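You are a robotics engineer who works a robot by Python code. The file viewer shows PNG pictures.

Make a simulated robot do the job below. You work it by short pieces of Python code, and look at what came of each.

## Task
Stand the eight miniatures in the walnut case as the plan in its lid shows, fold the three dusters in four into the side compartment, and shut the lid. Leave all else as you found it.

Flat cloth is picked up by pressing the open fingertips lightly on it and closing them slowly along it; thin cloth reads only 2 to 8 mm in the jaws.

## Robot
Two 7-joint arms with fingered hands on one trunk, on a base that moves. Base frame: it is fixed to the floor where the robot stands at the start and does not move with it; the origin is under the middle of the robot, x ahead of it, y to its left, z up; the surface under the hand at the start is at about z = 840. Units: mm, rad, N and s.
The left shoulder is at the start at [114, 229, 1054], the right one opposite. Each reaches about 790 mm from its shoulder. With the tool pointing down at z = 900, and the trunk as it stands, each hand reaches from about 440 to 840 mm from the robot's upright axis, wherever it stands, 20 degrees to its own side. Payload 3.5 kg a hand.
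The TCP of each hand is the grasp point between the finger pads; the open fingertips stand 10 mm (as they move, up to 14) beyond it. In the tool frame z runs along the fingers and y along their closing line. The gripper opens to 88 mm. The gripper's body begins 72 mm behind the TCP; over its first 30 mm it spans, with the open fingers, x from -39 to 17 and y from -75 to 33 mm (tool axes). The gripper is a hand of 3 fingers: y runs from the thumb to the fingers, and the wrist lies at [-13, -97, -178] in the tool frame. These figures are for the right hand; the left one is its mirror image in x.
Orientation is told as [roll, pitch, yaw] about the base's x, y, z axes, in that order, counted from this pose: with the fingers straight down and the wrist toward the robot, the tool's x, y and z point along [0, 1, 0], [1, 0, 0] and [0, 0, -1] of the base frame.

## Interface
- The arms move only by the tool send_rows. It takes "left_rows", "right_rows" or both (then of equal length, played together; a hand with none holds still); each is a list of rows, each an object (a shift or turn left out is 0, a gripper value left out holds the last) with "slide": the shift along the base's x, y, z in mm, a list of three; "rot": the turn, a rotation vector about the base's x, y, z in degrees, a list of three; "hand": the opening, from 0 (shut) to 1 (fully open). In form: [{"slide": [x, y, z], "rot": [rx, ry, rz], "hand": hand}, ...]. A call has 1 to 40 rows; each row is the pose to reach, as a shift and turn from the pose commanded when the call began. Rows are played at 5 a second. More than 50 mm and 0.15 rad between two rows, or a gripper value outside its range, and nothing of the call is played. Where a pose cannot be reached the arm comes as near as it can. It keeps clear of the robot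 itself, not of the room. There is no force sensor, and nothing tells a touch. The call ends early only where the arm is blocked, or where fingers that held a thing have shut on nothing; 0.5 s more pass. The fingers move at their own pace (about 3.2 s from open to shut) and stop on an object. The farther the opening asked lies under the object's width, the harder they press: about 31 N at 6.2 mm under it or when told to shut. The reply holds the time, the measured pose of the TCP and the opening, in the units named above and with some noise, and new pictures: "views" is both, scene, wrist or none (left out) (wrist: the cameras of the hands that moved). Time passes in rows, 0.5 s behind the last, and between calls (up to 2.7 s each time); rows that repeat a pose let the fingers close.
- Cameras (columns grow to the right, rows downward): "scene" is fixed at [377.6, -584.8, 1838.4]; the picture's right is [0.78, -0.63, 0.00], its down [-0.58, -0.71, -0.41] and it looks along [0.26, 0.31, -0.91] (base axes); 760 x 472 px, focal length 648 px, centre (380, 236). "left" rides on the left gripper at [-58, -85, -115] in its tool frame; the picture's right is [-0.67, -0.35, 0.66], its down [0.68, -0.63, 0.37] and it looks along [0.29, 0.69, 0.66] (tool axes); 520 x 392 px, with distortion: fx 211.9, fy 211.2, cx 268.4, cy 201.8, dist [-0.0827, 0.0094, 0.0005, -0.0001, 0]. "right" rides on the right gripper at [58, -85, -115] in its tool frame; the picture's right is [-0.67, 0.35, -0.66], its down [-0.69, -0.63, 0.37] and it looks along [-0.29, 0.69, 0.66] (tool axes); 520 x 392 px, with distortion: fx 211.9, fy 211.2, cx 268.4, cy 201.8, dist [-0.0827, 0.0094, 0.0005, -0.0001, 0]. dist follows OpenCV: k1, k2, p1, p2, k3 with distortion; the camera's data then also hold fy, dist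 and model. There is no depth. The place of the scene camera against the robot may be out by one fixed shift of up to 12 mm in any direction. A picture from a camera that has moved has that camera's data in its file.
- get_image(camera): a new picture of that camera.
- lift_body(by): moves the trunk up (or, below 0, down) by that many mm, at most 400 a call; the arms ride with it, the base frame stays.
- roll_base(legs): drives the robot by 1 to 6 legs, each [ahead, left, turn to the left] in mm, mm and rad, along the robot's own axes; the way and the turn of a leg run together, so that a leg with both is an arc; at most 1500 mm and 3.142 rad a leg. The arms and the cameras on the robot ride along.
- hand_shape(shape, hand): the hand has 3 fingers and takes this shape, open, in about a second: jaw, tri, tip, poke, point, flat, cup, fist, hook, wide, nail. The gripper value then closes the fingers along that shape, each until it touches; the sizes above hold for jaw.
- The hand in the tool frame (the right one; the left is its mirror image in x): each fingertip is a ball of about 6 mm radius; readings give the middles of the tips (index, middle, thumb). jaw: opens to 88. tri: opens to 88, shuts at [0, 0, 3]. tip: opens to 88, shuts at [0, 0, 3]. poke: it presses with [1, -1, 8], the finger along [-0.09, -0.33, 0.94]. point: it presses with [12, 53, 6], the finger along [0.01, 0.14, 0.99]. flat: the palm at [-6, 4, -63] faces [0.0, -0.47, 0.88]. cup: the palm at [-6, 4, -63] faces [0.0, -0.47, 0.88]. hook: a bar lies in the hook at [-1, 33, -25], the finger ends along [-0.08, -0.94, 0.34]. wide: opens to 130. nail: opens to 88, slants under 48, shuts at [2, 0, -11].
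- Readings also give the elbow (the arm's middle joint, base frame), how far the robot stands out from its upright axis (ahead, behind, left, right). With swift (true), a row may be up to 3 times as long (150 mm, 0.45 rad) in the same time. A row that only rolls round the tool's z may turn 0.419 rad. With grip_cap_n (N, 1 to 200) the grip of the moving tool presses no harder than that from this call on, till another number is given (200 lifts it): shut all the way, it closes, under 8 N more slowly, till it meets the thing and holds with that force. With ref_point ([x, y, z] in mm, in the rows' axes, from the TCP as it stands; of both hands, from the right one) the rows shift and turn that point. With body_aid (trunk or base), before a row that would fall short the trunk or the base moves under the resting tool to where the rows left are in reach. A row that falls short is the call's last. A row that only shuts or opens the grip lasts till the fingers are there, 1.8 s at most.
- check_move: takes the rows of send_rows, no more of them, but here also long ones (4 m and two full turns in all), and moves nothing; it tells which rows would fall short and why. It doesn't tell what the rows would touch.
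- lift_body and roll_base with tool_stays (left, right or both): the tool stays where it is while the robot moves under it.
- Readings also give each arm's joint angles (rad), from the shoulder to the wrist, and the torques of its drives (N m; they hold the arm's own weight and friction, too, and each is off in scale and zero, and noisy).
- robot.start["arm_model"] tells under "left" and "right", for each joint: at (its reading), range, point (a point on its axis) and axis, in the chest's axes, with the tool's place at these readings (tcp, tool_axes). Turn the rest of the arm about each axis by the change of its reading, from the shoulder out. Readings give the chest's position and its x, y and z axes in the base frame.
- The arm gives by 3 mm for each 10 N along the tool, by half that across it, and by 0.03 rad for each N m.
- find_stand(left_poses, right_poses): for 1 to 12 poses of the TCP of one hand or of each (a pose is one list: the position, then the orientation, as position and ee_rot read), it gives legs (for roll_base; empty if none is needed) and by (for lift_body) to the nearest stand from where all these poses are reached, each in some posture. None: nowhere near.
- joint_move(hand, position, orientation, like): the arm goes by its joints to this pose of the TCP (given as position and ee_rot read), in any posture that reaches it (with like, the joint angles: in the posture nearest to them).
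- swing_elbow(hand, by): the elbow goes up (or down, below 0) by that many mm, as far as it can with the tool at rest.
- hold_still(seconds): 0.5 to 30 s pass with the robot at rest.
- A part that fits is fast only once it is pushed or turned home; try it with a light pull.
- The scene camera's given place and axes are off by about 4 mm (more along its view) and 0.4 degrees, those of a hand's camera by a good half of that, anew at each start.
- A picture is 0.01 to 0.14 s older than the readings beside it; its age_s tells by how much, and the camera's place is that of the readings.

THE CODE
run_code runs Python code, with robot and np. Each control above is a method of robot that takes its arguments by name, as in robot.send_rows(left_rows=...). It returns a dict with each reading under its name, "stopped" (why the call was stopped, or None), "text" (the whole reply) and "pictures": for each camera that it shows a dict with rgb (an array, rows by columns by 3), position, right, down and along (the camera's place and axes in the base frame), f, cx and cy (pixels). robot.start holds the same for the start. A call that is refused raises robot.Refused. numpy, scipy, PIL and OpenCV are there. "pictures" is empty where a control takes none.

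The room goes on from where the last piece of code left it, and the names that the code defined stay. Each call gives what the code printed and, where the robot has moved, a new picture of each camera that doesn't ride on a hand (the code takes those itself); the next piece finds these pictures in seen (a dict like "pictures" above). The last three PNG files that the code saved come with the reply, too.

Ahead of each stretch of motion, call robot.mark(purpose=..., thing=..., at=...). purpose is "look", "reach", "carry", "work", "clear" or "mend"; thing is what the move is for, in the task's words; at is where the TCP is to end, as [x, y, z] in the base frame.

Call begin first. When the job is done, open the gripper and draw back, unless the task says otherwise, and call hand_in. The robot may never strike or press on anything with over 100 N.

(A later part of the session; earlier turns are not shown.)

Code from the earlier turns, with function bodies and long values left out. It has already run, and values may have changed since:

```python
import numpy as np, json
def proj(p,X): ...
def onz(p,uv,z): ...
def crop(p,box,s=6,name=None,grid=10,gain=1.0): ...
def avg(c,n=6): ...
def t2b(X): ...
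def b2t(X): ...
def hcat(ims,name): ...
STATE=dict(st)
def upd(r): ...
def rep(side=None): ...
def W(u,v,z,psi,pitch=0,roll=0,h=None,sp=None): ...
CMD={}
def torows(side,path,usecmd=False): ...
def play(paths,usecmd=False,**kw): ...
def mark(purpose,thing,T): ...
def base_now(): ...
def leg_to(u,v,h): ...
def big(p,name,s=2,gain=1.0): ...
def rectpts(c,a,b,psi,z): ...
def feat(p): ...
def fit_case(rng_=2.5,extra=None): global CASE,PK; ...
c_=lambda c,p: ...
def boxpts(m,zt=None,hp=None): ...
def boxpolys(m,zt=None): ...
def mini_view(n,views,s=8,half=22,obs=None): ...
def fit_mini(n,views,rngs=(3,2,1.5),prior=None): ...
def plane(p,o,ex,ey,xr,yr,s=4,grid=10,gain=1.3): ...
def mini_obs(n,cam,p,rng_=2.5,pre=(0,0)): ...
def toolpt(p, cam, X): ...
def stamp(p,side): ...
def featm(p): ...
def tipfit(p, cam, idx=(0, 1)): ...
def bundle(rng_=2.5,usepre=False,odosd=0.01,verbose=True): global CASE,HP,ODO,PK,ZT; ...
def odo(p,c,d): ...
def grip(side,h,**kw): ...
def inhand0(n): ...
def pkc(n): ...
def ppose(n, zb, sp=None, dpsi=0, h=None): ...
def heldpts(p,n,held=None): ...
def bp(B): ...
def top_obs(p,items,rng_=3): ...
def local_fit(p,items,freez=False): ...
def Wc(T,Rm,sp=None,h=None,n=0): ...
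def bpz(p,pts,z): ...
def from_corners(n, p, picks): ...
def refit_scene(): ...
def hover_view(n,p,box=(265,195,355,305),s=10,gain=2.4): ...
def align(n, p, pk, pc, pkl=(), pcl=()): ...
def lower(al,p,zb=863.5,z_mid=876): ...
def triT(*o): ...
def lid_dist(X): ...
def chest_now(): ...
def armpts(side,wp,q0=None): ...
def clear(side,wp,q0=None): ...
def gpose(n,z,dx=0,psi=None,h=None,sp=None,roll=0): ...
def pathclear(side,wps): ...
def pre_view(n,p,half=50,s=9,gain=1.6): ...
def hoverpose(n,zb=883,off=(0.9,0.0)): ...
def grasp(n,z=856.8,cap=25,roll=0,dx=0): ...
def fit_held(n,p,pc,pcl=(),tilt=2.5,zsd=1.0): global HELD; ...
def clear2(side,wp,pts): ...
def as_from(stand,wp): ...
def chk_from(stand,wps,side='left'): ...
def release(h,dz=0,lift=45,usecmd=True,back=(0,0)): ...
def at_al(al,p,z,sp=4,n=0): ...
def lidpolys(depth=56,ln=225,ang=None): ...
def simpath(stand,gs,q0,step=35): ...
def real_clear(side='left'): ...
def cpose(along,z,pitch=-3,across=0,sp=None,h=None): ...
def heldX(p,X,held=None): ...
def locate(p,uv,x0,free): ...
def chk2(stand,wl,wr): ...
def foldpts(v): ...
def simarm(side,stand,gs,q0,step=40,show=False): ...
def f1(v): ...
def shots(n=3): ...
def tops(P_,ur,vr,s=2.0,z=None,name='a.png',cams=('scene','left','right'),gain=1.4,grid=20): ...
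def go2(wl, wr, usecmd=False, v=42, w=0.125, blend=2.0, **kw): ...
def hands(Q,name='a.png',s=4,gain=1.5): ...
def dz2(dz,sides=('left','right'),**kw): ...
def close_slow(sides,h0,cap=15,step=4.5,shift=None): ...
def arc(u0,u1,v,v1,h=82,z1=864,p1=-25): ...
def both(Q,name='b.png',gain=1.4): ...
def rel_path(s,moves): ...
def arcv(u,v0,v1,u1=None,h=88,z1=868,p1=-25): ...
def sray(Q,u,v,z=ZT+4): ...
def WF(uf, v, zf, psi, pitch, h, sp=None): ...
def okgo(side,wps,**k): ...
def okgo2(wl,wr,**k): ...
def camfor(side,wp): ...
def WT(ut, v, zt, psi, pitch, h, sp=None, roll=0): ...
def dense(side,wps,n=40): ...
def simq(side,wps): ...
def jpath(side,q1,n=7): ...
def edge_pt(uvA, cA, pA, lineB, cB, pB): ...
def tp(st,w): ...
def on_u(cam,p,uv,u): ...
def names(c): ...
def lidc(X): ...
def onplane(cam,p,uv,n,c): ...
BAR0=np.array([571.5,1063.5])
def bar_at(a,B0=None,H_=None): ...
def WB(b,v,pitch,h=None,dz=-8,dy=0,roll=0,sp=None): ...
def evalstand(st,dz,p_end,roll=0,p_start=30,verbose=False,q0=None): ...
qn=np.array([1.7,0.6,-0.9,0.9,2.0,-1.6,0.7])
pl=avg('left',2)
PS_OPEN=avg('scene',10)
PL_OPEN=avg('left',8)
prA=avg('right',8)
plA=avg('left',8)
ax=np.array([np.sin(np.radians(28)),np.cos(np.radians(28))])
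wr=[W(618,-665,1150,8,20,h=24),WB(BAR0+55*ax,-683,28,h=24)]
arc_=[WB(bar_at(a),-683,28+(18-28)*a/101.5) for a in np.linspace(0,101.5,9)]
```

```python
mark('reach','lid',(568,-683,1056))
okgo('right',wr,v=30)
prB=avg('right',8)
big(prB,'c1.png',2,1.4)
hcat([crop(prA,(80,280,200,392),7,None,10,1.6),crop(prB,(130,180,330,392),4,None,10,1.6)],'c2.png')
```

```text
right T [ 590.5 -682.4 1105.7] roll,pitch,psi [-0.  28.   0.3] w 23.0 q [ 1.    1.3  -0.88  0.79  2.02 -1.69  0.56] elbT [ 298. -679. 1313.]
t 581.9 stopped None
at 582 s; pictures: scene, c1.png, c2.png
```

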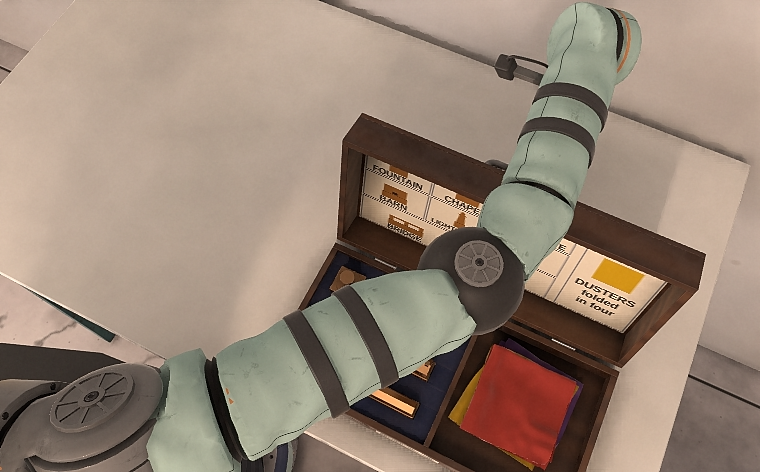

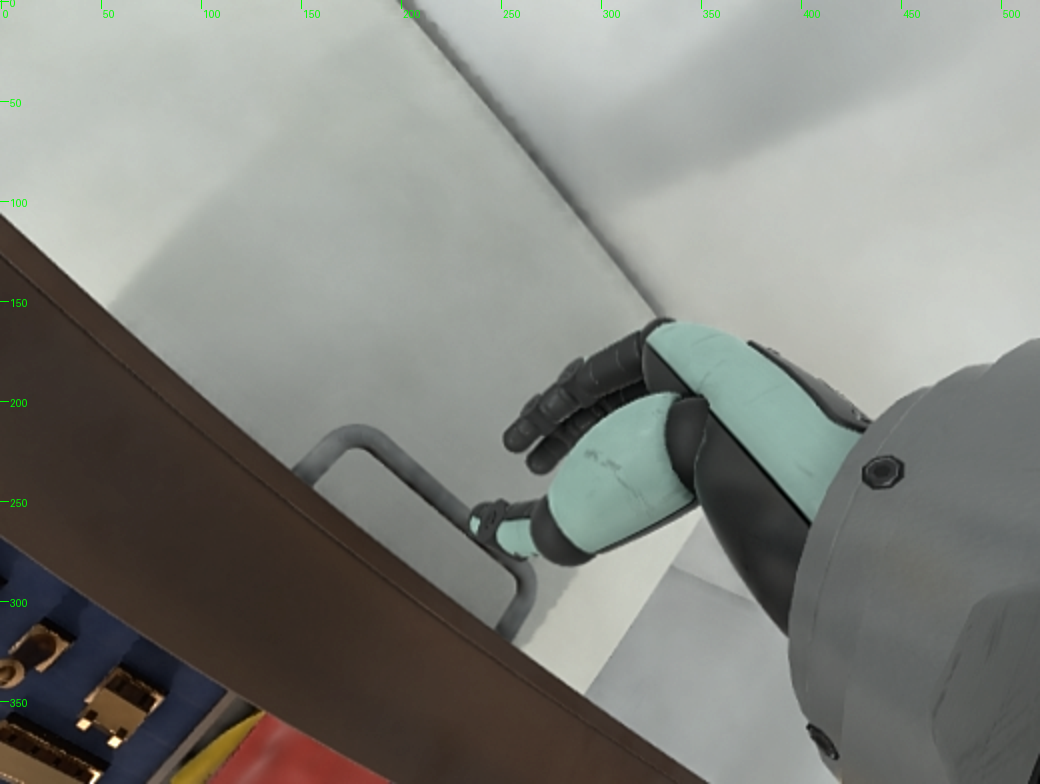

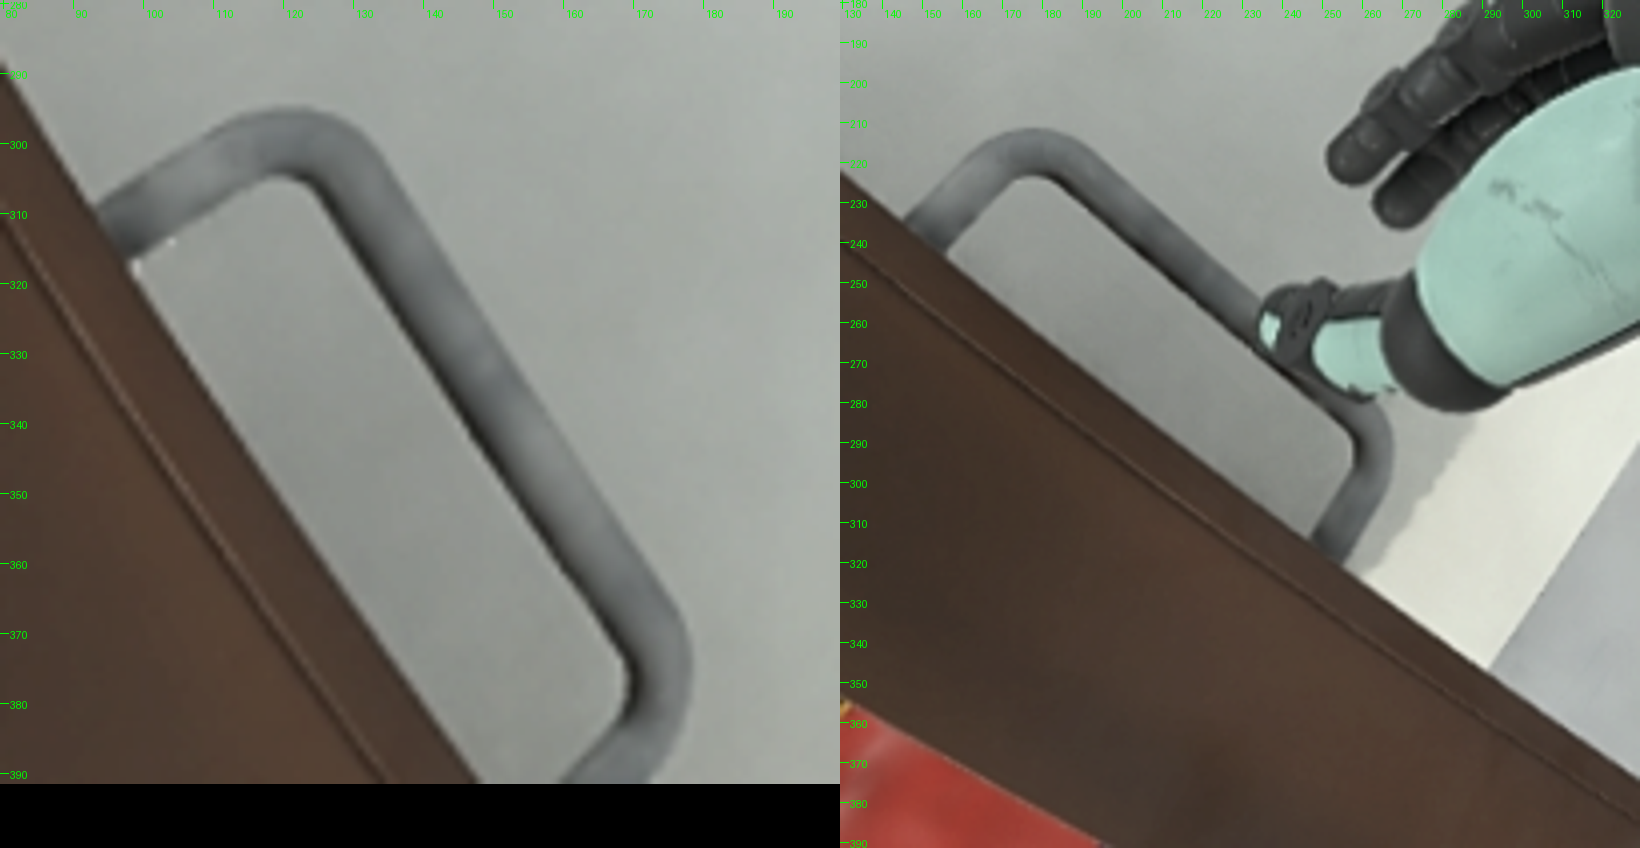

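```python
print(b2t(prA['position']).round(0),b2t(prB['position']).round(0))
print('cornerL',triT(('right',prA,(122,299.7)),('right',prB,(178,217.3))))
print('cornerR',triT(('right',prA,(173.3,376)),('right',prB,(262.5,291.5))))
def at_z(cam,p,uv,z): return b2t(onz(c_(cam,p),uv,z)).round(1)
for z_ in (1058,1063,1068):
    print(z_,'A',[at_z('right',prA,uv,z_)[:2] for uv in [(135.5,312),(165,360)]],'B',[at_z('right',prB,uv,z_)[:2] for uv in [(195,228),(225,255)]],'S',[at_z('scene',PS_OPEN,uv,z_)[:2] for uv in [(500,164.3),(555,187)]])
print('lid outer top edge')
for z_ in (1090,1095,1100):
    print(z_,'A',[at_z('right',prA,uv,z_)[:2] for uv in [(93,309.5),(147,391)]],'B',[at_z('right',prB,uv,z_)[:2] for uv in [(146,234),(291,347),(0,106.5)]],'S',[at_z('scene',PS_OPEN,uv,z_)[:2] for uv in [(361.8,112),(705.8,253.7)]])
print('lid inner top edge')
for z_ in (1103,1108,1113):
    print(z_,'B',[at_z('right',prB,uv,z_)[:2] for uv in [(0,267.5),(131,355),(194,390)]],'S',[at_z('scene',PS_OPEN,uv,z_)[:2] for uv in [(342,139.5),(698,289)]])
crop(PS_OPEN,(320,215,420,285),10,'c1.png',10,1.7); crop(PS_OPEN,(560,320,650,390),10,'c2.png',10,1.7)
crop(PL_OPEN,(320,0,520,185),6,'c3.png',10,1.7)
```

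```text
[ 577. -598. 1337.] [ 570. -623. 1247.]
cornerL (array([ 567.4, -635.2, 1067.1]), [0.0, 0.0])
cornerR (array([ 566.9, -731.5, 1078.1]), [1.1, 1.1])
1058 A [array([ 571.4, -655.7]), array([ 569.4, -720.1])] B [array([ 569.9, -652.4]), array([ 569.1, -689.3])] S [array([ 574.9, -643.3]), array([ 574.5, -723.1])]
1063 A [array([ 571.6, -654.8]), array([ 569.5, -718. ])] B [array([ 569.9, -651.7]), array([ 569.1, -687.7])] S [array([ 571.8, -643.6]), array([ 571.4, -722.9])]
1068 A [array([ 571.7, -653.8]), array([ 569.7, -715.9])] B [array([ 569.9, -651.1]), array([ 569.2, -686.1])] S [array([ 568.7, -644. ]), array([ 568.4, -722.7])]
lid outer top edge
1090 A [array([ 545.5, -625.8]), array([ 544.1, -718.6])] B [array([ 545.7, -626.8]), array([ 544.2, -783. ]), array([ 545.5, -513.2])] S [array([ 549.1, -445.1]), array([ 548.1, -921. ])]
1095 A [array([ 546.2, -625.3]), array([ 544.8, -716.3])] B [array([ 546.5, -626.8]), array([ 545. , -778.2]), array([ 546.3, -516.7])] S [array([ 546. , -446.8]), array([ 545. , -919.5])]
1100 A [array([ 546.8, -624.9]), array([ 545.4, -714. ])] B [array([ 547.3, -626.8]), array([ 545.8, -773.3]), array([ 547.1, -520.2])] S [array([ 543. , -448.4]), array([ 542., -918.])]
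lid inner top edge
1103 B [array([ 486.4, -584.1]), array([ 485.5, -670.8]), array([ 485.3, -721.8])] S [array([ 491.1, -445.4]), array([ 491.4, -920.3])]
1108 B [array([ 489.2, -585.5]), array([ 488.3, -669.3]), array([ 488.1, -718.6])] S [array([ 488.4, -447.1]), array([ 488.7, -918.7])]
1113 B [array([ 492., -587.]), array([ 491.2, -667.9]), array([ 491. , -715.4])] S [array([ 485.7, -448.8]), array([ 486. , -917.2])]
at 582 s; pictures: c1.png, c2.png, c3.png
```

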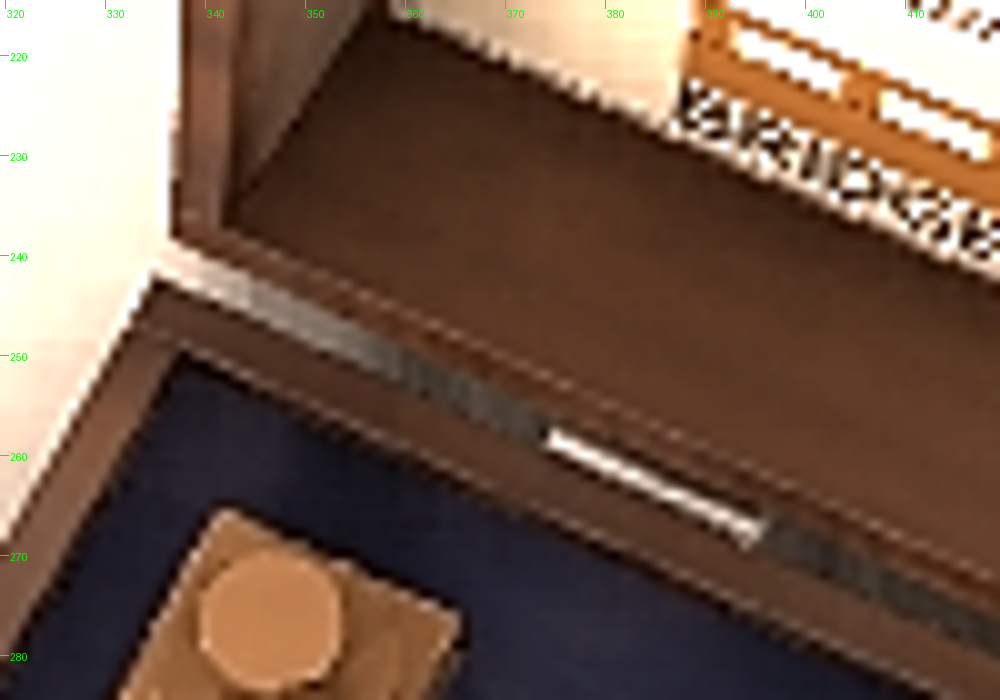

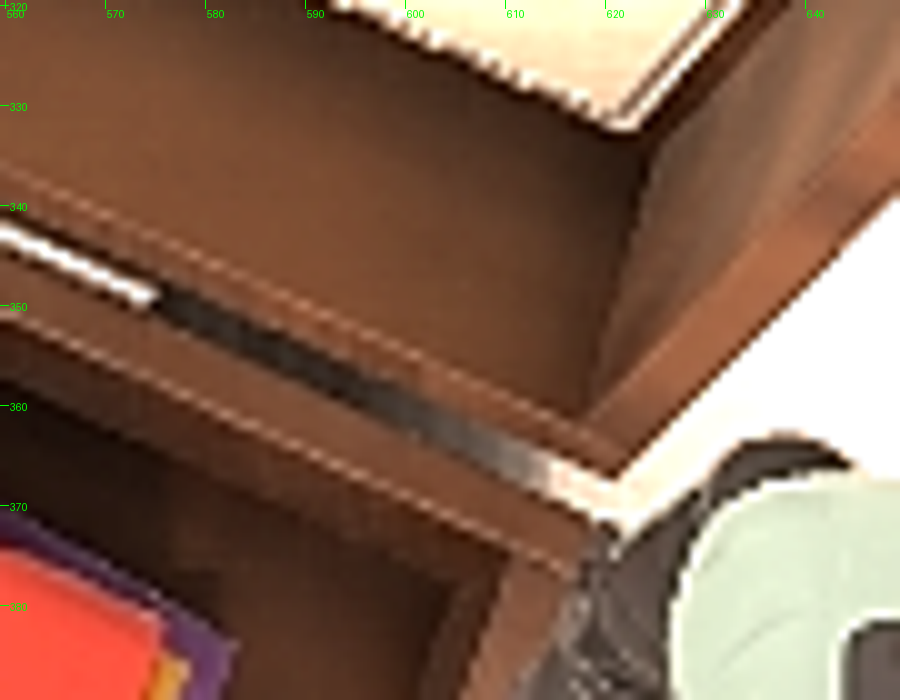

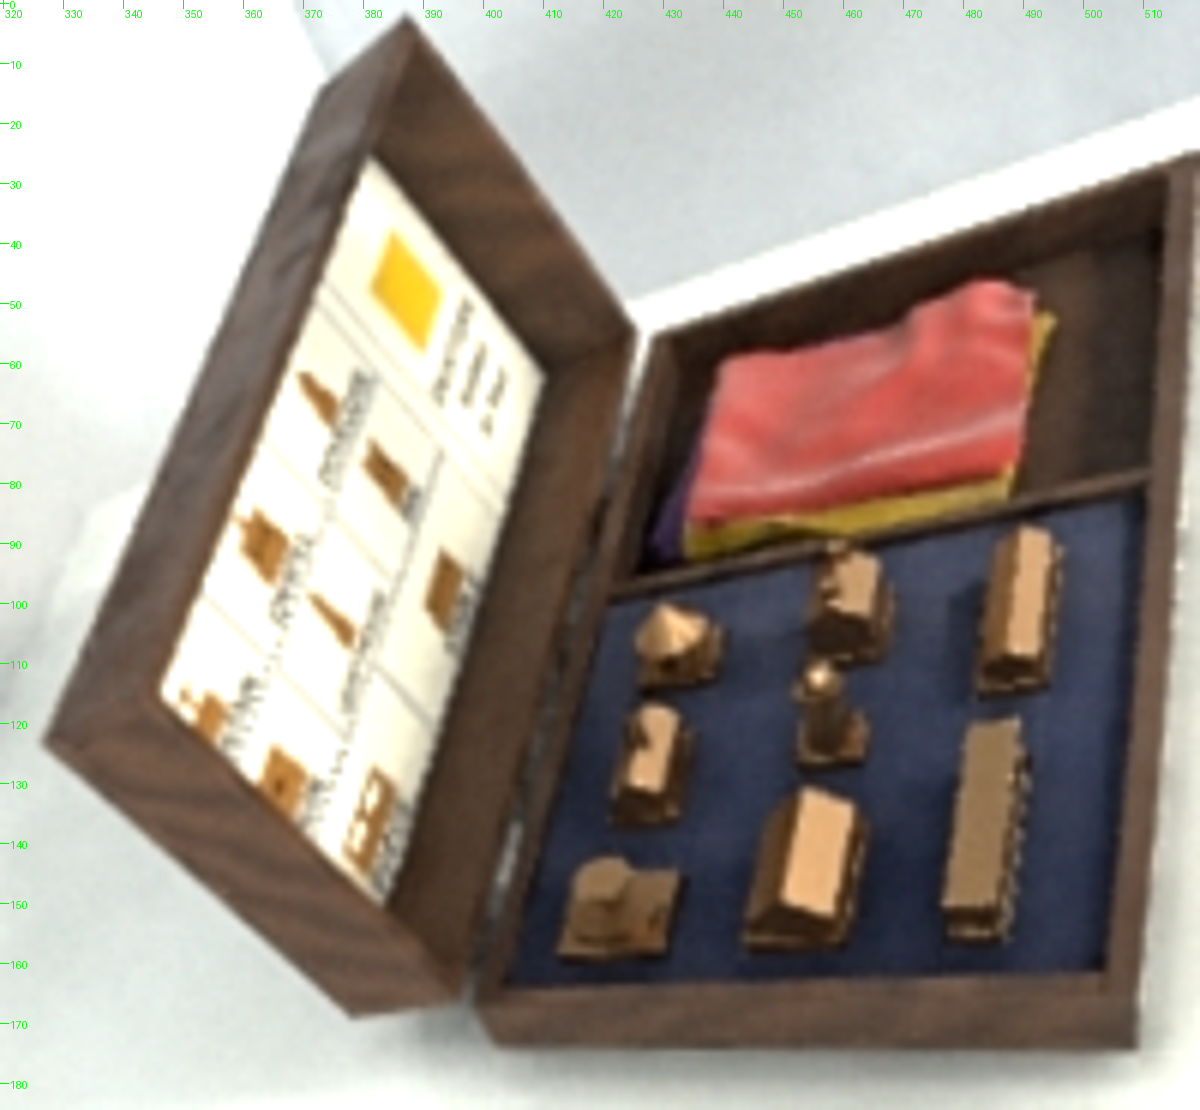

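```python
for z_ in (880,883,886):
    print(z_,'barrel',[at_z('scene',PS_OPEN,uv,z_)[:2] for uv in [(375,258.3),(395,267.7),(574.5,349)]],'case back',[at_z('scene',PS_OPEN,uv,z_)[:2] for uv in [(334.8,242),(618,371.5)]],'lid bottom',[at_z('scene',PS_OPEN,uv,z_+4)[:2] for uv in [(336.7,238.5),(621,367.3)]], 'front',at_z('scene',PS_OPEN,(263,371),z_)[:2])
for n_,a,b in [('lid top inner R',(698,289),(387.3,1.5)),('lid bot R',(621,367.3),(425.7,54)),('case back L',(334.8,242),(398.3,165.5)),('lid bot L',(336.7,238.5),(395.7,166.5)),('lid top outer L',(361.8,112),(326.3,123))]:
    print(n_,triT(('scene',PS_OPEN,a),('left',PL_OPEN,b)))
for H_ in ([438,882],[439,883],[440,884]):
    H_=np.array(H_,float)
    ti=np.array([488.5,1108.]); d_=ti-H_; ang=180-np.degrees(np.arctan2(d_[1],d_[0]))
    print(H_,'r',np.linalg.norm(d_).round(1),'angle',ang.round(1),'front edge shut',bar_at(ang,ti,H_).round(1),'bar shut',bar_at(ang,np.array([569.5,1066]),H_).round(1))
```

```text
880 barrel [array([ 438.8, -517.6]), array([ 438.3, -552.8]), array([ 438.2, -849. ])] case back [array([ 435.9, -447.4]), array([ 434.3, -917.4])] lid bottom [array([ 441.2, -448.4]), array([ 440.7, -918.6])] front [ 206.6 -448.2]
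883 barrel [array([ 437.7, -518.1]), array([ 437.2, -553.3]), array([ 437.2, -848.5])] case back [array([ 434.8, -448.2]), array([ 433.2, -916.7])] lid bottom [array([ 440.1, -449.1]), array([ 439.6, -917.9])] front [ 206.2 -449. ]
886 barrel [array([ 436.6, -518.7]), array([ 436.1, -553.7]), array([ 436.1, -848. ])] case back [array([ 433.7, -449. ]), array([ 432.1, -916. ])] lid bottom [array([ 439. , -449.9]), array([ 438.6, -917.1])] front [ 205.9 -449.8]
lid top inner R (array([ 489.3, -918.9, 1107.4]), [0.1, 0.1])
lid bot R (array([ 439.9, -917.8,  887.2]), [0.2, 0.1])
case back L (array([ 433.2, -449.5,  888.2]), [0.2, 0.1])
lid bot L (array([ 441. , -448.6,  885. ]), [0.2, 0.1])
lid top outer L (array([ 544.1, -447.8, 1098. ]), [0.1, 0.1])
[438. 882.] r 231.6 angle 102.6 front edge shut [206.4 882. ] bar shut [229.8 970.2]
[439. 883.] r 230.4 angle 102.4 front edge shut [208.6 883. ] bar shut [232.2 971.1]
[440. 884.] r 229.2 angle 102.2 front edge shut [210.8 884. ] bar shut [234.7 972.1]
at 582 s; pictures: none, as the robot has not moved
```

```python
BAR0=np.array([569.5,1066.]); HG=np.array([437.5,882.5])
wr=[WB(BAR0,-683,28,h=23,dz=22,dy=-2.5,sp=12),WB(BAR0,-683,28,h=23,dz=-7,dy=-2.5,sp=6)]
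print([b2t(x['p']).round(1) for x in wr])
okgo('right',wr,blend=1.5)
print(STATE['right_fingertips'],STATE['right_joint torques'])
prC=avg('right',5)
crop(prC,(170,160,350,340),6,'c1.png',10,1.7)
print(np.round(proj(c_('right',prC),t2b([569.5,-683,1066])),1),np.round(proj(c_('right',prC),t2b([569.5,-650,1066])),1),np.round(proj(c_('right',prC),t2b([545.5,-650,1095])),1))
```

```text
[array([ 582. , -683. , 1084.3]), array([ 568.4, -683. , 1058.6])]
right T [ 568.7 -683.  1059.3] roll,pitch,psi [ 0.  28.1 -0.2] w 23.0 q [ 0.84  1.34 -0.87  0.96  2.   -1.55  0.58] elbT [ 279. -701. 1297.]
t 583.9 stopped None
[[5.8, 18.1, 3.8], [-9.1, 18.0, 3.7], [-0.4, -19.5, 2.9]] [10.43, 11.22, 4.74, 0.04, 0.07, 0.07, 0.0]
[256.9 240. ] [222.5 208.3] [202.7 243.6]
at 584 s; pictures: scene, c1.png
```

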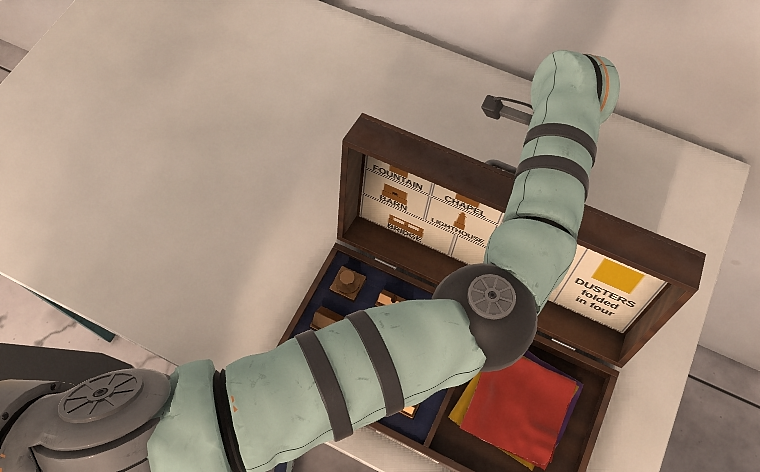

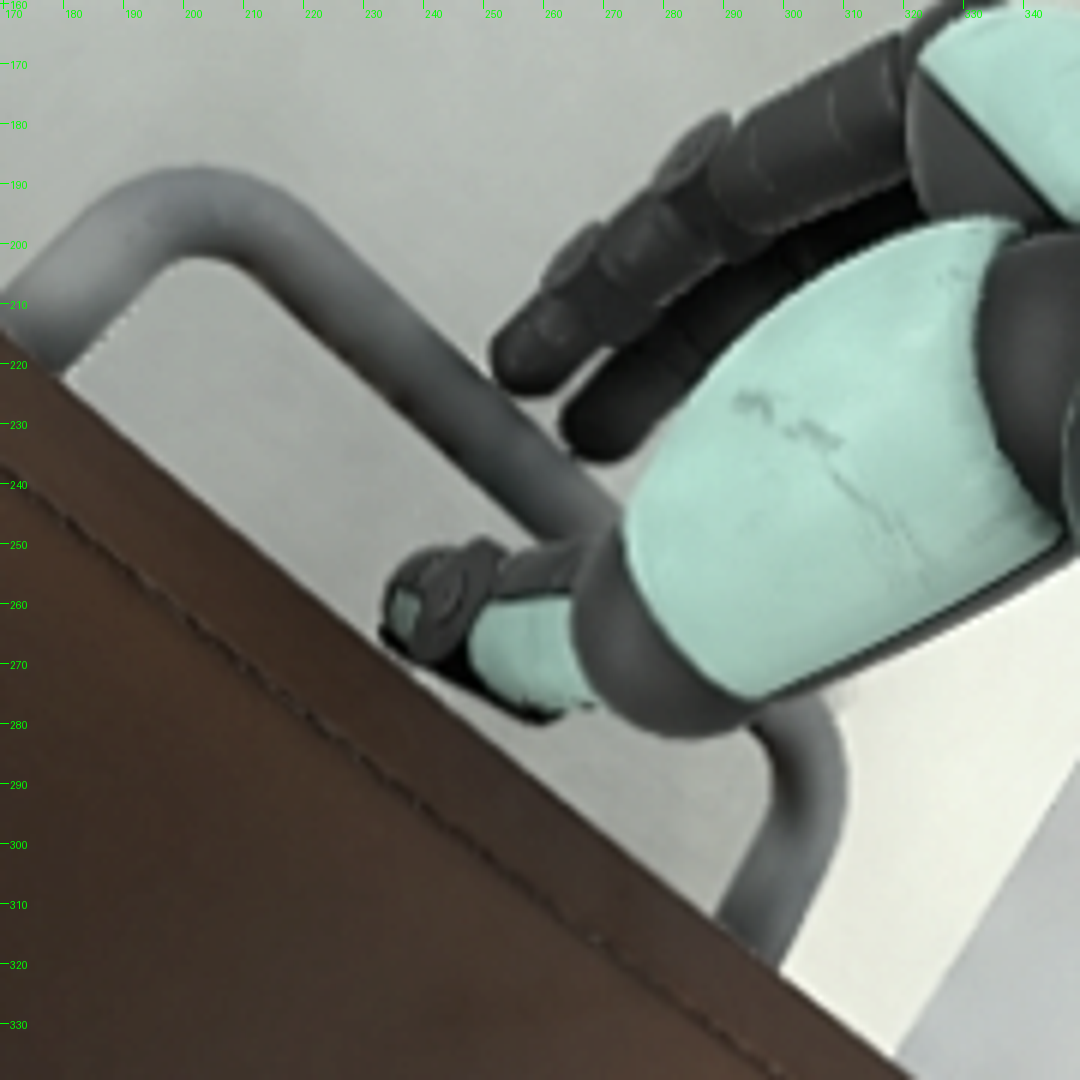

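```python
mark('work','lid',(226,-683,964))
w_=WB(BAR0,-683,28,dz=-7,dy=0.5)
play({'right':[(w_['p'],w_['R'],15),(w_['p'],w_['R'],0),(w_['p'],w_['R'],0),(w_['p'],w_['R'],0)]},False,grip_cap_n=14); rep('right')
print(STATE['right_fingertips'],STATE['right_joint torques'])
prC=avg('right',5)
crop(prC,(170,160,350,340),6,'c1.png',10,1.7)
print(np.round(proj(c_('right',prC),t2b([569.5,-683,1066])),1),np.round(proj(c_('right',prC),t2b([569.5,-650,1066])),1),np.round(proj(c_('right',prC),t2b([545.5,-650,1095])),1))
```

```text
right T [ 563.2 -683.  1058.7] roll,pitch,psi [-0.1 28.2 -0.3] w 0.0 q [ 0.82  1.36 -0.87  0.99  2.   -1.54  0.6 ] elbT [ 275. -705. 1299.]
t 586.0 stopped None
[[4.7, 2.3, 3.1], [-9.2, 1.4, 1.6], [0.0, -4.1, 1.3]] [12.01, 11.78, 6.62, 0.09, -0.07, 0.93, 0.08]
[262.1 233.6] [228.3 201.7] [210.4 234.8]
at 586 s; pictures: scene, c1.png
```

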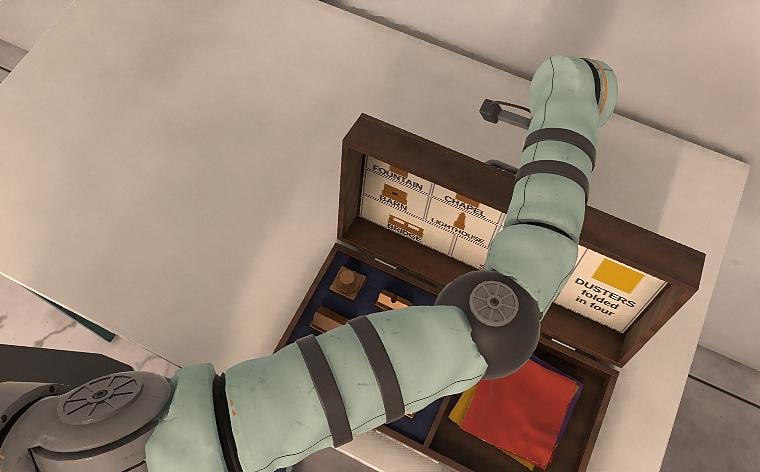

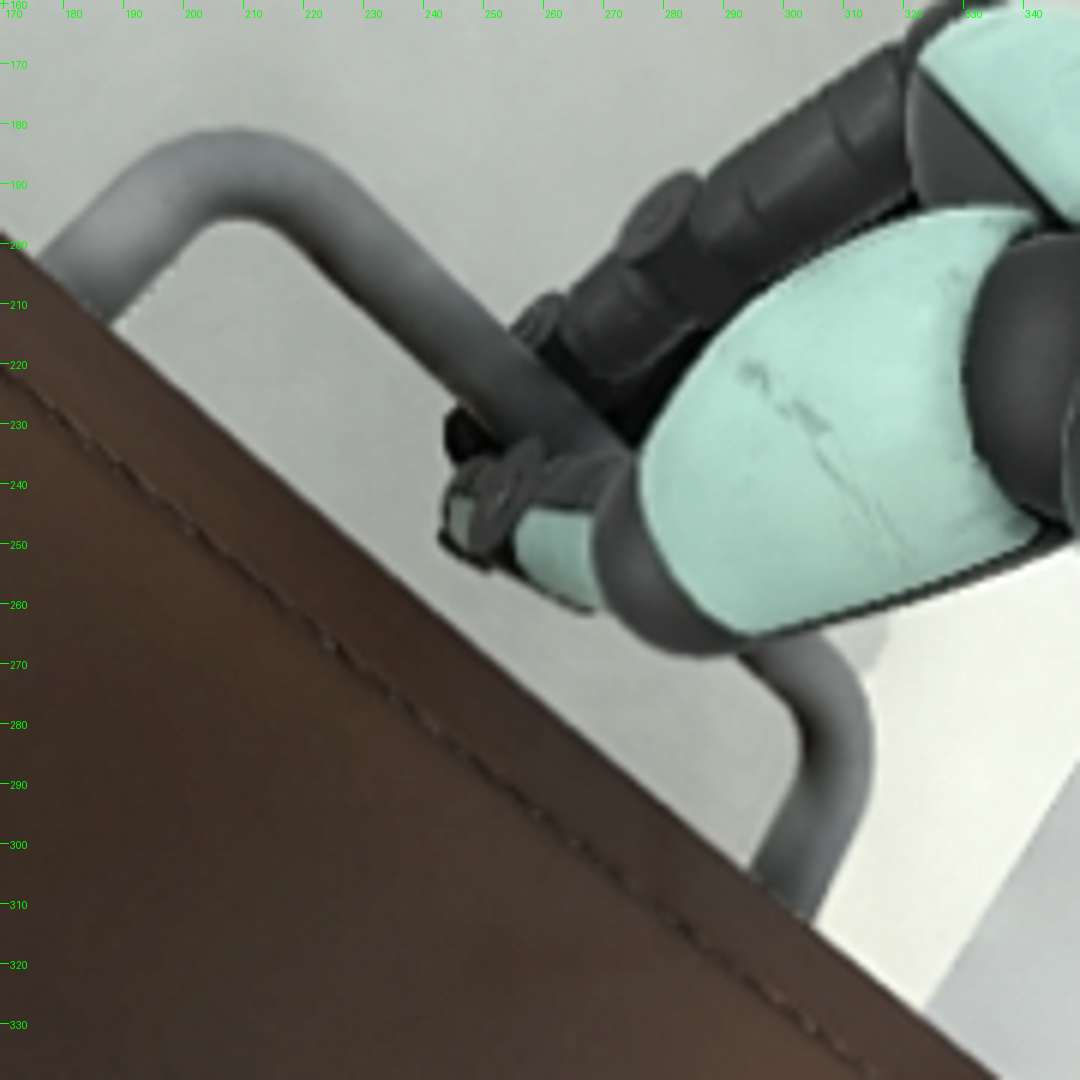

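```python
def arcrows(a0,a1,n,dy=3.0,dz=-9.2):
    out=[]
    for i in range(1,n+1):
        s_=i/n; s_=0.5*s_+0.5*s_*s_*(3-2*s_); a=a0+(a1-a0)*s_
        w_=WB(bar_at(a),-683,28-10*a/102.7,dz=dz,dy=dy); out.append((w_['p'],w_['R'],0))
    return out
path=arcrows(0,48,14)
c1=chk2(None,None,[dict(p=p,R=R_,h=h) for p,R_,h in path]); print(c1)
if c1=='ok':
    play({'right':path},True); rep('right'); print('cmd',b2t(path[-1][0]).round(1))
    print(STATE['right_fingertips'],STATE['right_joint torques'])
    prC=avg('right',4)
    crop(prC,(140,130,380,370),4,'c1.png',10,1.7)
    b_=bar_at(48); print(np.round(proj(c_('right',prC),t2b([b_[0],-683,b_[1]])),1),np.round(proj(c_('right',prC),t2b([b_[0],-650,b_[1]])),1))
```

```text
ok
right T [ 383.5 -683.6 1095.4] roll,pitch,psi [ 0.2 23.1 -0.2] w 0.0 q [ 0.4   2.17 -0.98  2.    2.05 -0.79  0.66] elbT [ 132. -751. 1467.]
t 589.3 stopped None
cmd [ 383.1 -683.  1096.1]
[[6.6, 5.9, 3.8], [-9.6, 3.5, 1.9], [0.8, -1.7, 0.8]] [5.74, 14.73, 7.19, -2.4, 0.04, -0.07, -0.04]
[261.9 233. ] [227.9 201.1]
at 589 s; pictures: scene, c1.png
```

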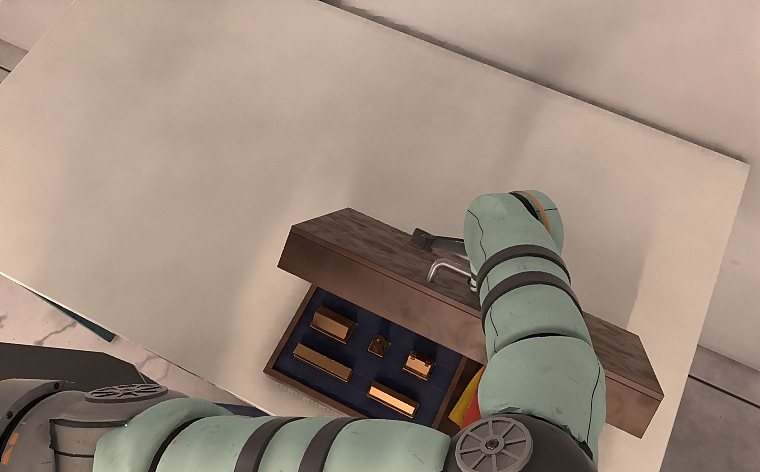

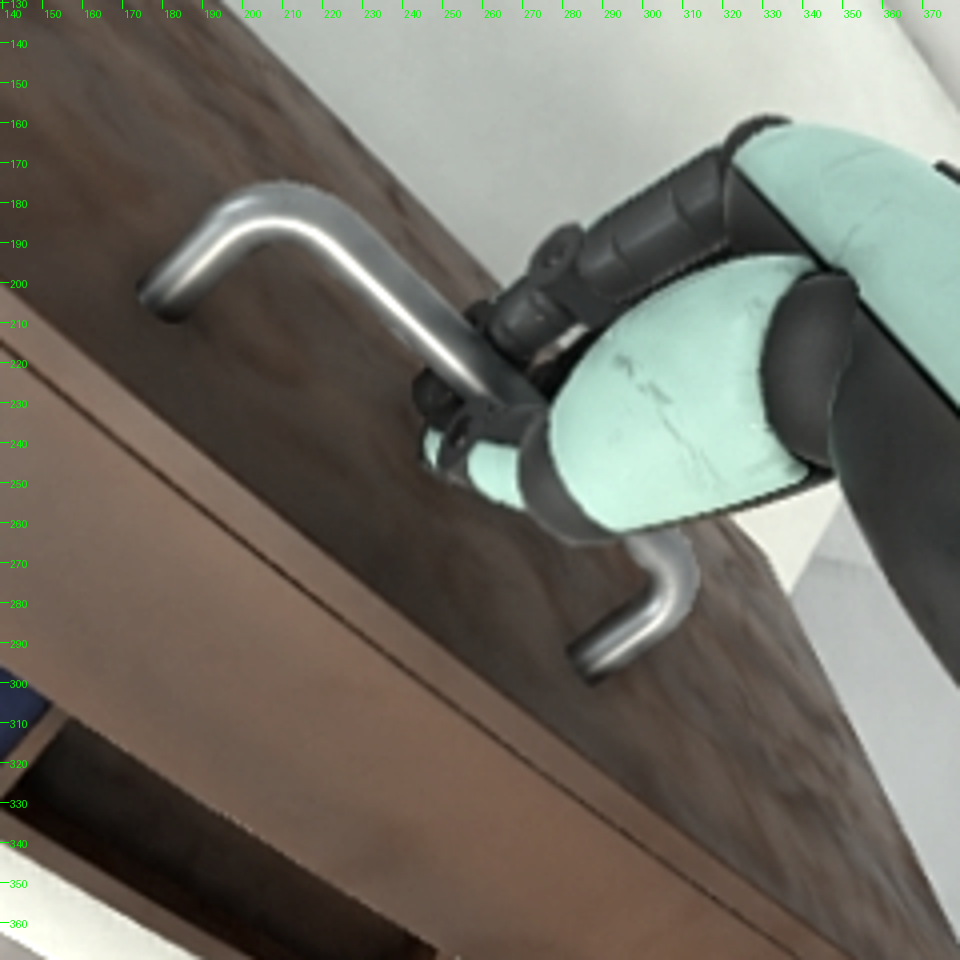

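```python
path=arcrows(48,96,14,dy=4)+arcrows(96,102.7,5,dy=4)
wl_=[dict(p=p,R=R_,h=h) for p,R_,h in path]
print(chk2(None,None,wl_))
simq('right',[wl_[i] for i in (3,6,9,13,18)])
print(robot.check_move(right_rows=torows('right',path,True))['text'][:900])
```

```text
ok
   [ 288. -683. 1048.] [ 0.52  2.28 -1.4   2.3   1.42 -0.44  0.96] 0.1 [ 102. -751. 1481.]
   [ 223. -683.  963.] [ 0.52  2.09 -1.78  2.35  0.09 -0.45  2.09] 0.2 [ 128. -771. 1434.]
every row is in reach
right fingertips at the last pose, as now bent (base frame): [[492.0, -517.0, 957.0], [497.0, -533.0, 960.0], [489.0, -525.0, 962.0]]
at 589 s; pictures: scene
```

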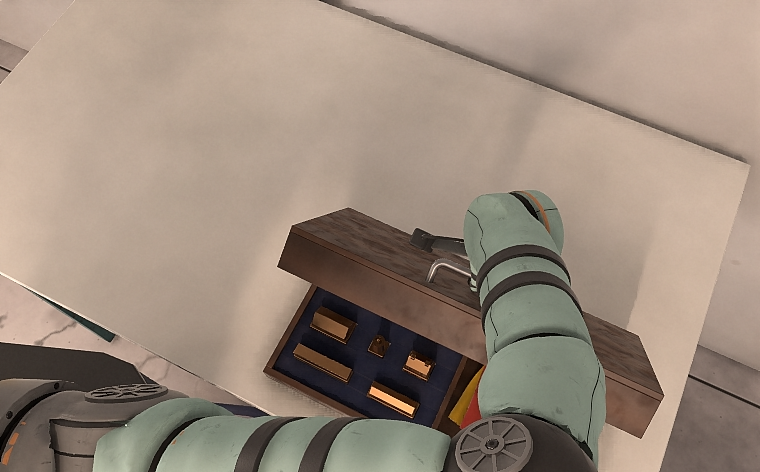

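```python
path=arcrows(48,96,17,dy=4)
play({'right':path},True); rep('right'); print('cmd',b2t(path[-1][0]).round(1))
print(STATE['right_fingertips'],STATE['right_joint torques'])
prC=avg('right',4)
big(prC,'c1.png',2,1.5)
b_=bar_at(96); print(np.round(proj(c_('right',prC),t2b([b_[0],-683,b_[1]])),1),np.round(proj(c_('right',prC),t2b([b_[0],-650,b_[1]])),1))
```

```text
right T [ 236.5 -681.9  990. ] roll,pitch,psi [ 0.3 18.6 -0. ] w 0.0 q [ 0.73  2.19 -1.88  2.37  0.47 -0.4   1.67] elbT [  99. -768. 1452.]
t 593.2 stopped None
cmd [ 234.5 -683.   987.2]
[[5.3, 6.6, 4.0], [-7.7, 3.2, 3.5], [0.4, 0.0, -0.5]] [-1.27, 9.46, 0.63, 1.01, 0.17, -0.05, -0.12]
[260.5 235.1] [227.3 203.9]
at 593 s; pictures: scene, c1.png
```

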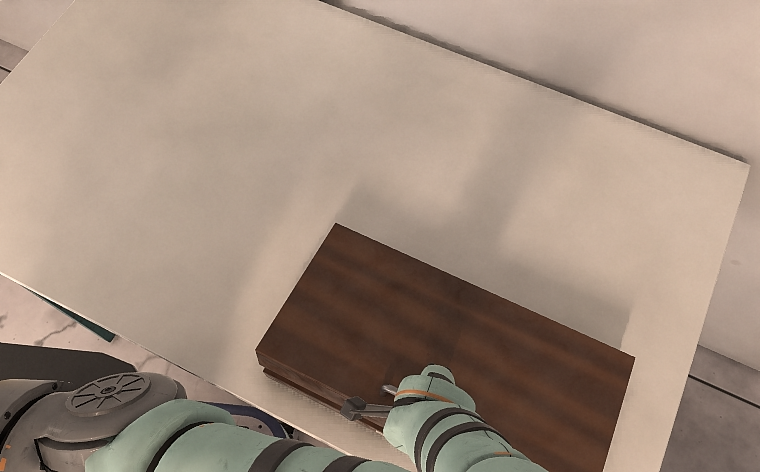

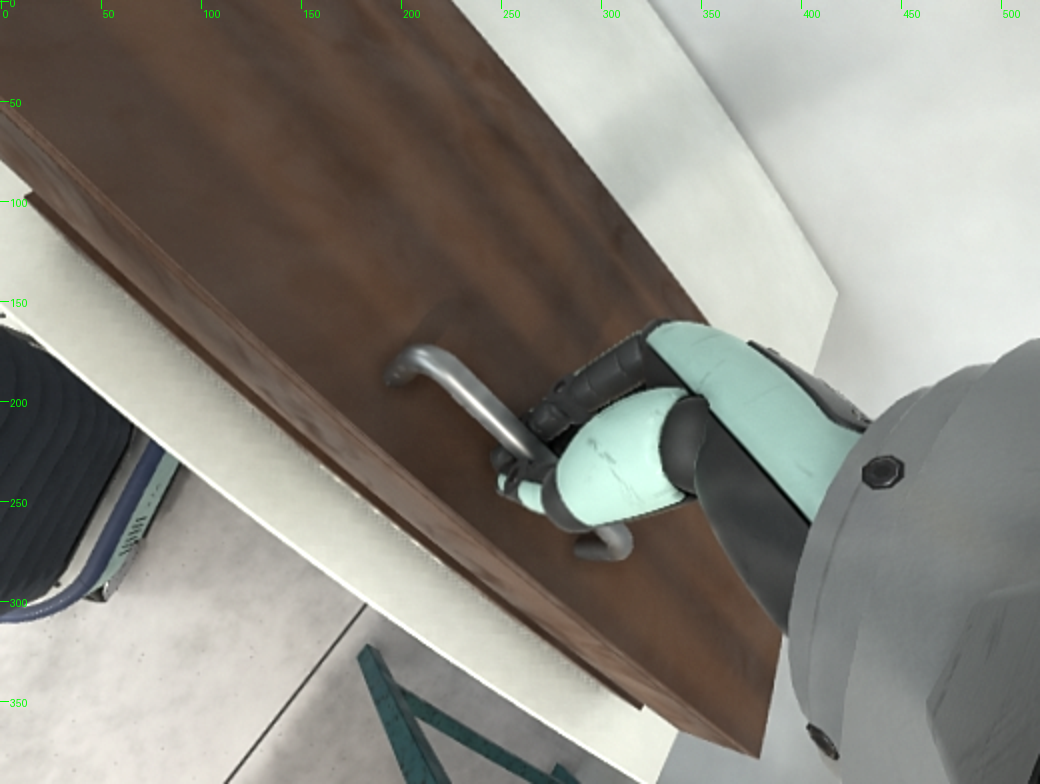

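```python
path=arcrows(96,103.3,7,dy=4)
play({'right':path},True); rep('right'); print('cmd',b2t(path[-1][0]).round(1))
print(STATE['right_fingertips'],STATE['right_joint torques'])
prC=avg('right',4); ps=avg('scene',8)
big(prC,'c1.png',2,1.5)
crop(ps,(245,325,335,405),10,'c2.png',10,1.7)
for P_ in [(206.3,-449,941),(206.3,-449,882),(206.3,-449,841),(434,-449,941)]:
    print(P_,np.round(proj(c_('scene',ps),t2b(P_)),1))
```

```text
right T [ 223.  -682.6  964.3] roll,pitch,psi [ 0.2 18.2 -0.2] w 0.0 q [ 0.86  2.12 -2.1   2.34  0.19 -0.44  1.92] elbT [ 109. -775. 1432.]
t 594.8 stopped None
cmd [ 221.9 -683.   961.2]
[[7.8, 6.6, 3.6], [-8.4, 1.9, 3.1], [-0.3, 1.4, 0.0]] [-0.8, 8.0, 0.51, 1.86, 0.13, 0.05, -0.06]
(206.3, -449, 941) [256.1 361.9]
(206.3, -449, 882) [263.1 371.1]
(206.3, -449, 841) [267.6 376.9]
(434, -449, 941) [332.6 227.4]
at 595 s; pictures: scene, c1.png, c2.png
```

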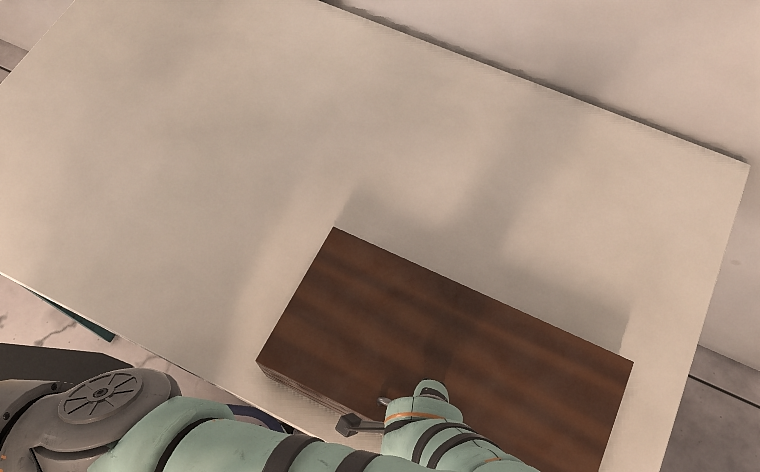

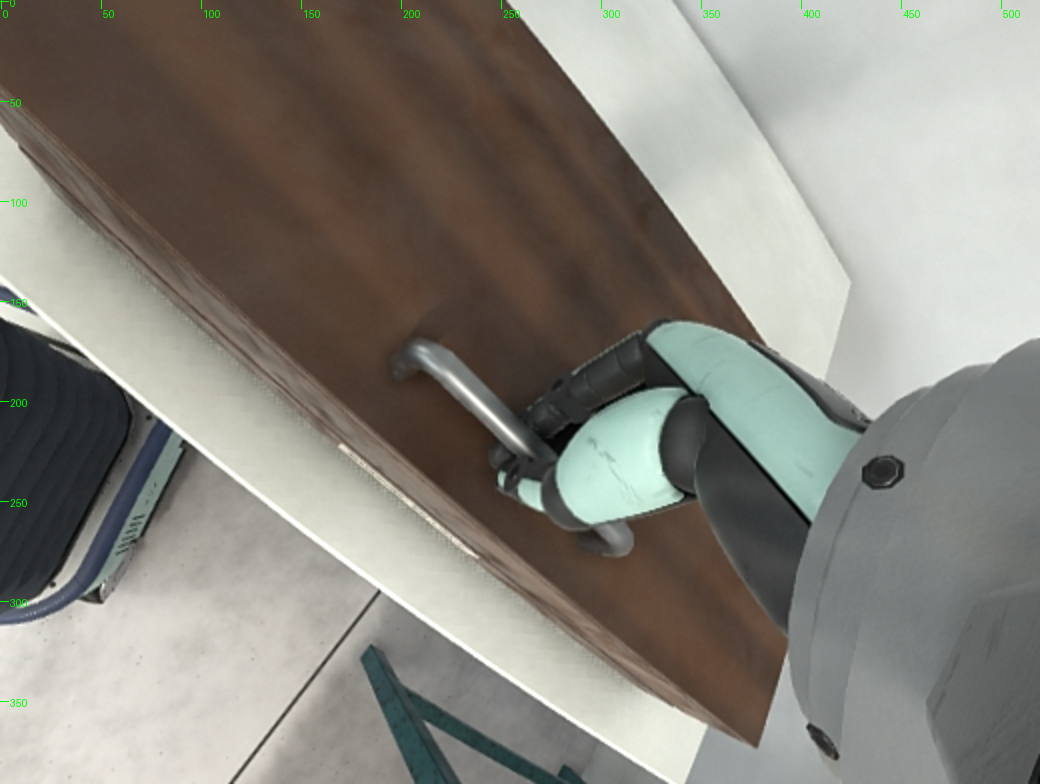

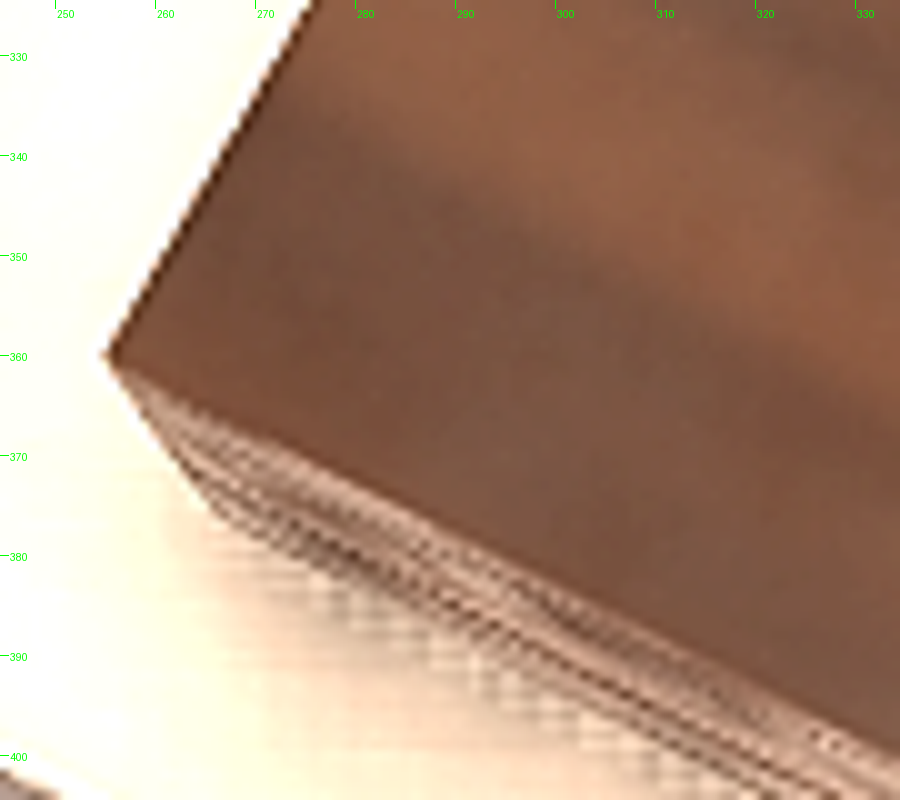

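```python
psA=ps; prD=prC
path=arcrows(103.3,105.4,4,dy=4)
play({'right':path},True); rep('right'); print('cmd',b2t(path[-1][0]).round(1))
print(STATE['right_fingertips'],STATE['right_joint torques'])
prC=avg('right',4); ps=avg('scene',8)
hcat([crop(psA,(248,345,298,395),16,None,5,1.7),crop(ps,(248,345,298,395),16,None,5,1.7)],'c2.png')
hcat([crop(prD,(0,30,100,150),7,None,10,1.7),crop(prC,(0,30,100,150),7,None,10,1.7)],'c1.png')
hcat([crop(prD,(180,150,330,300),5,None,10,1.7),crop(prC,(180,150,330,300),5,None,10,1.7)],'c3.png')
```

```text
right T [ 220.4 -682.5  957.5] roll,pitch,psi [ 0.2 17.6 -0.4] w 0.0 q [ 0.89  2.1  -2.16  2.33  0.1  -0.47  2.02] elbT [ 112. -776. 1426.]
t 596.0 stopped None
cmd [ 218.9 -683.   953.5]
[[7.8, 6.6, 3.6], [-8.4, 1.9, 3.1], [1.2, 1.8, -0.1]] [-0.65, 6.93, -0.29, 1.43, 0.09, 0.19, -0.04]
at 596 s; pictures: scene, c2.png, c1.png, c3.png
```

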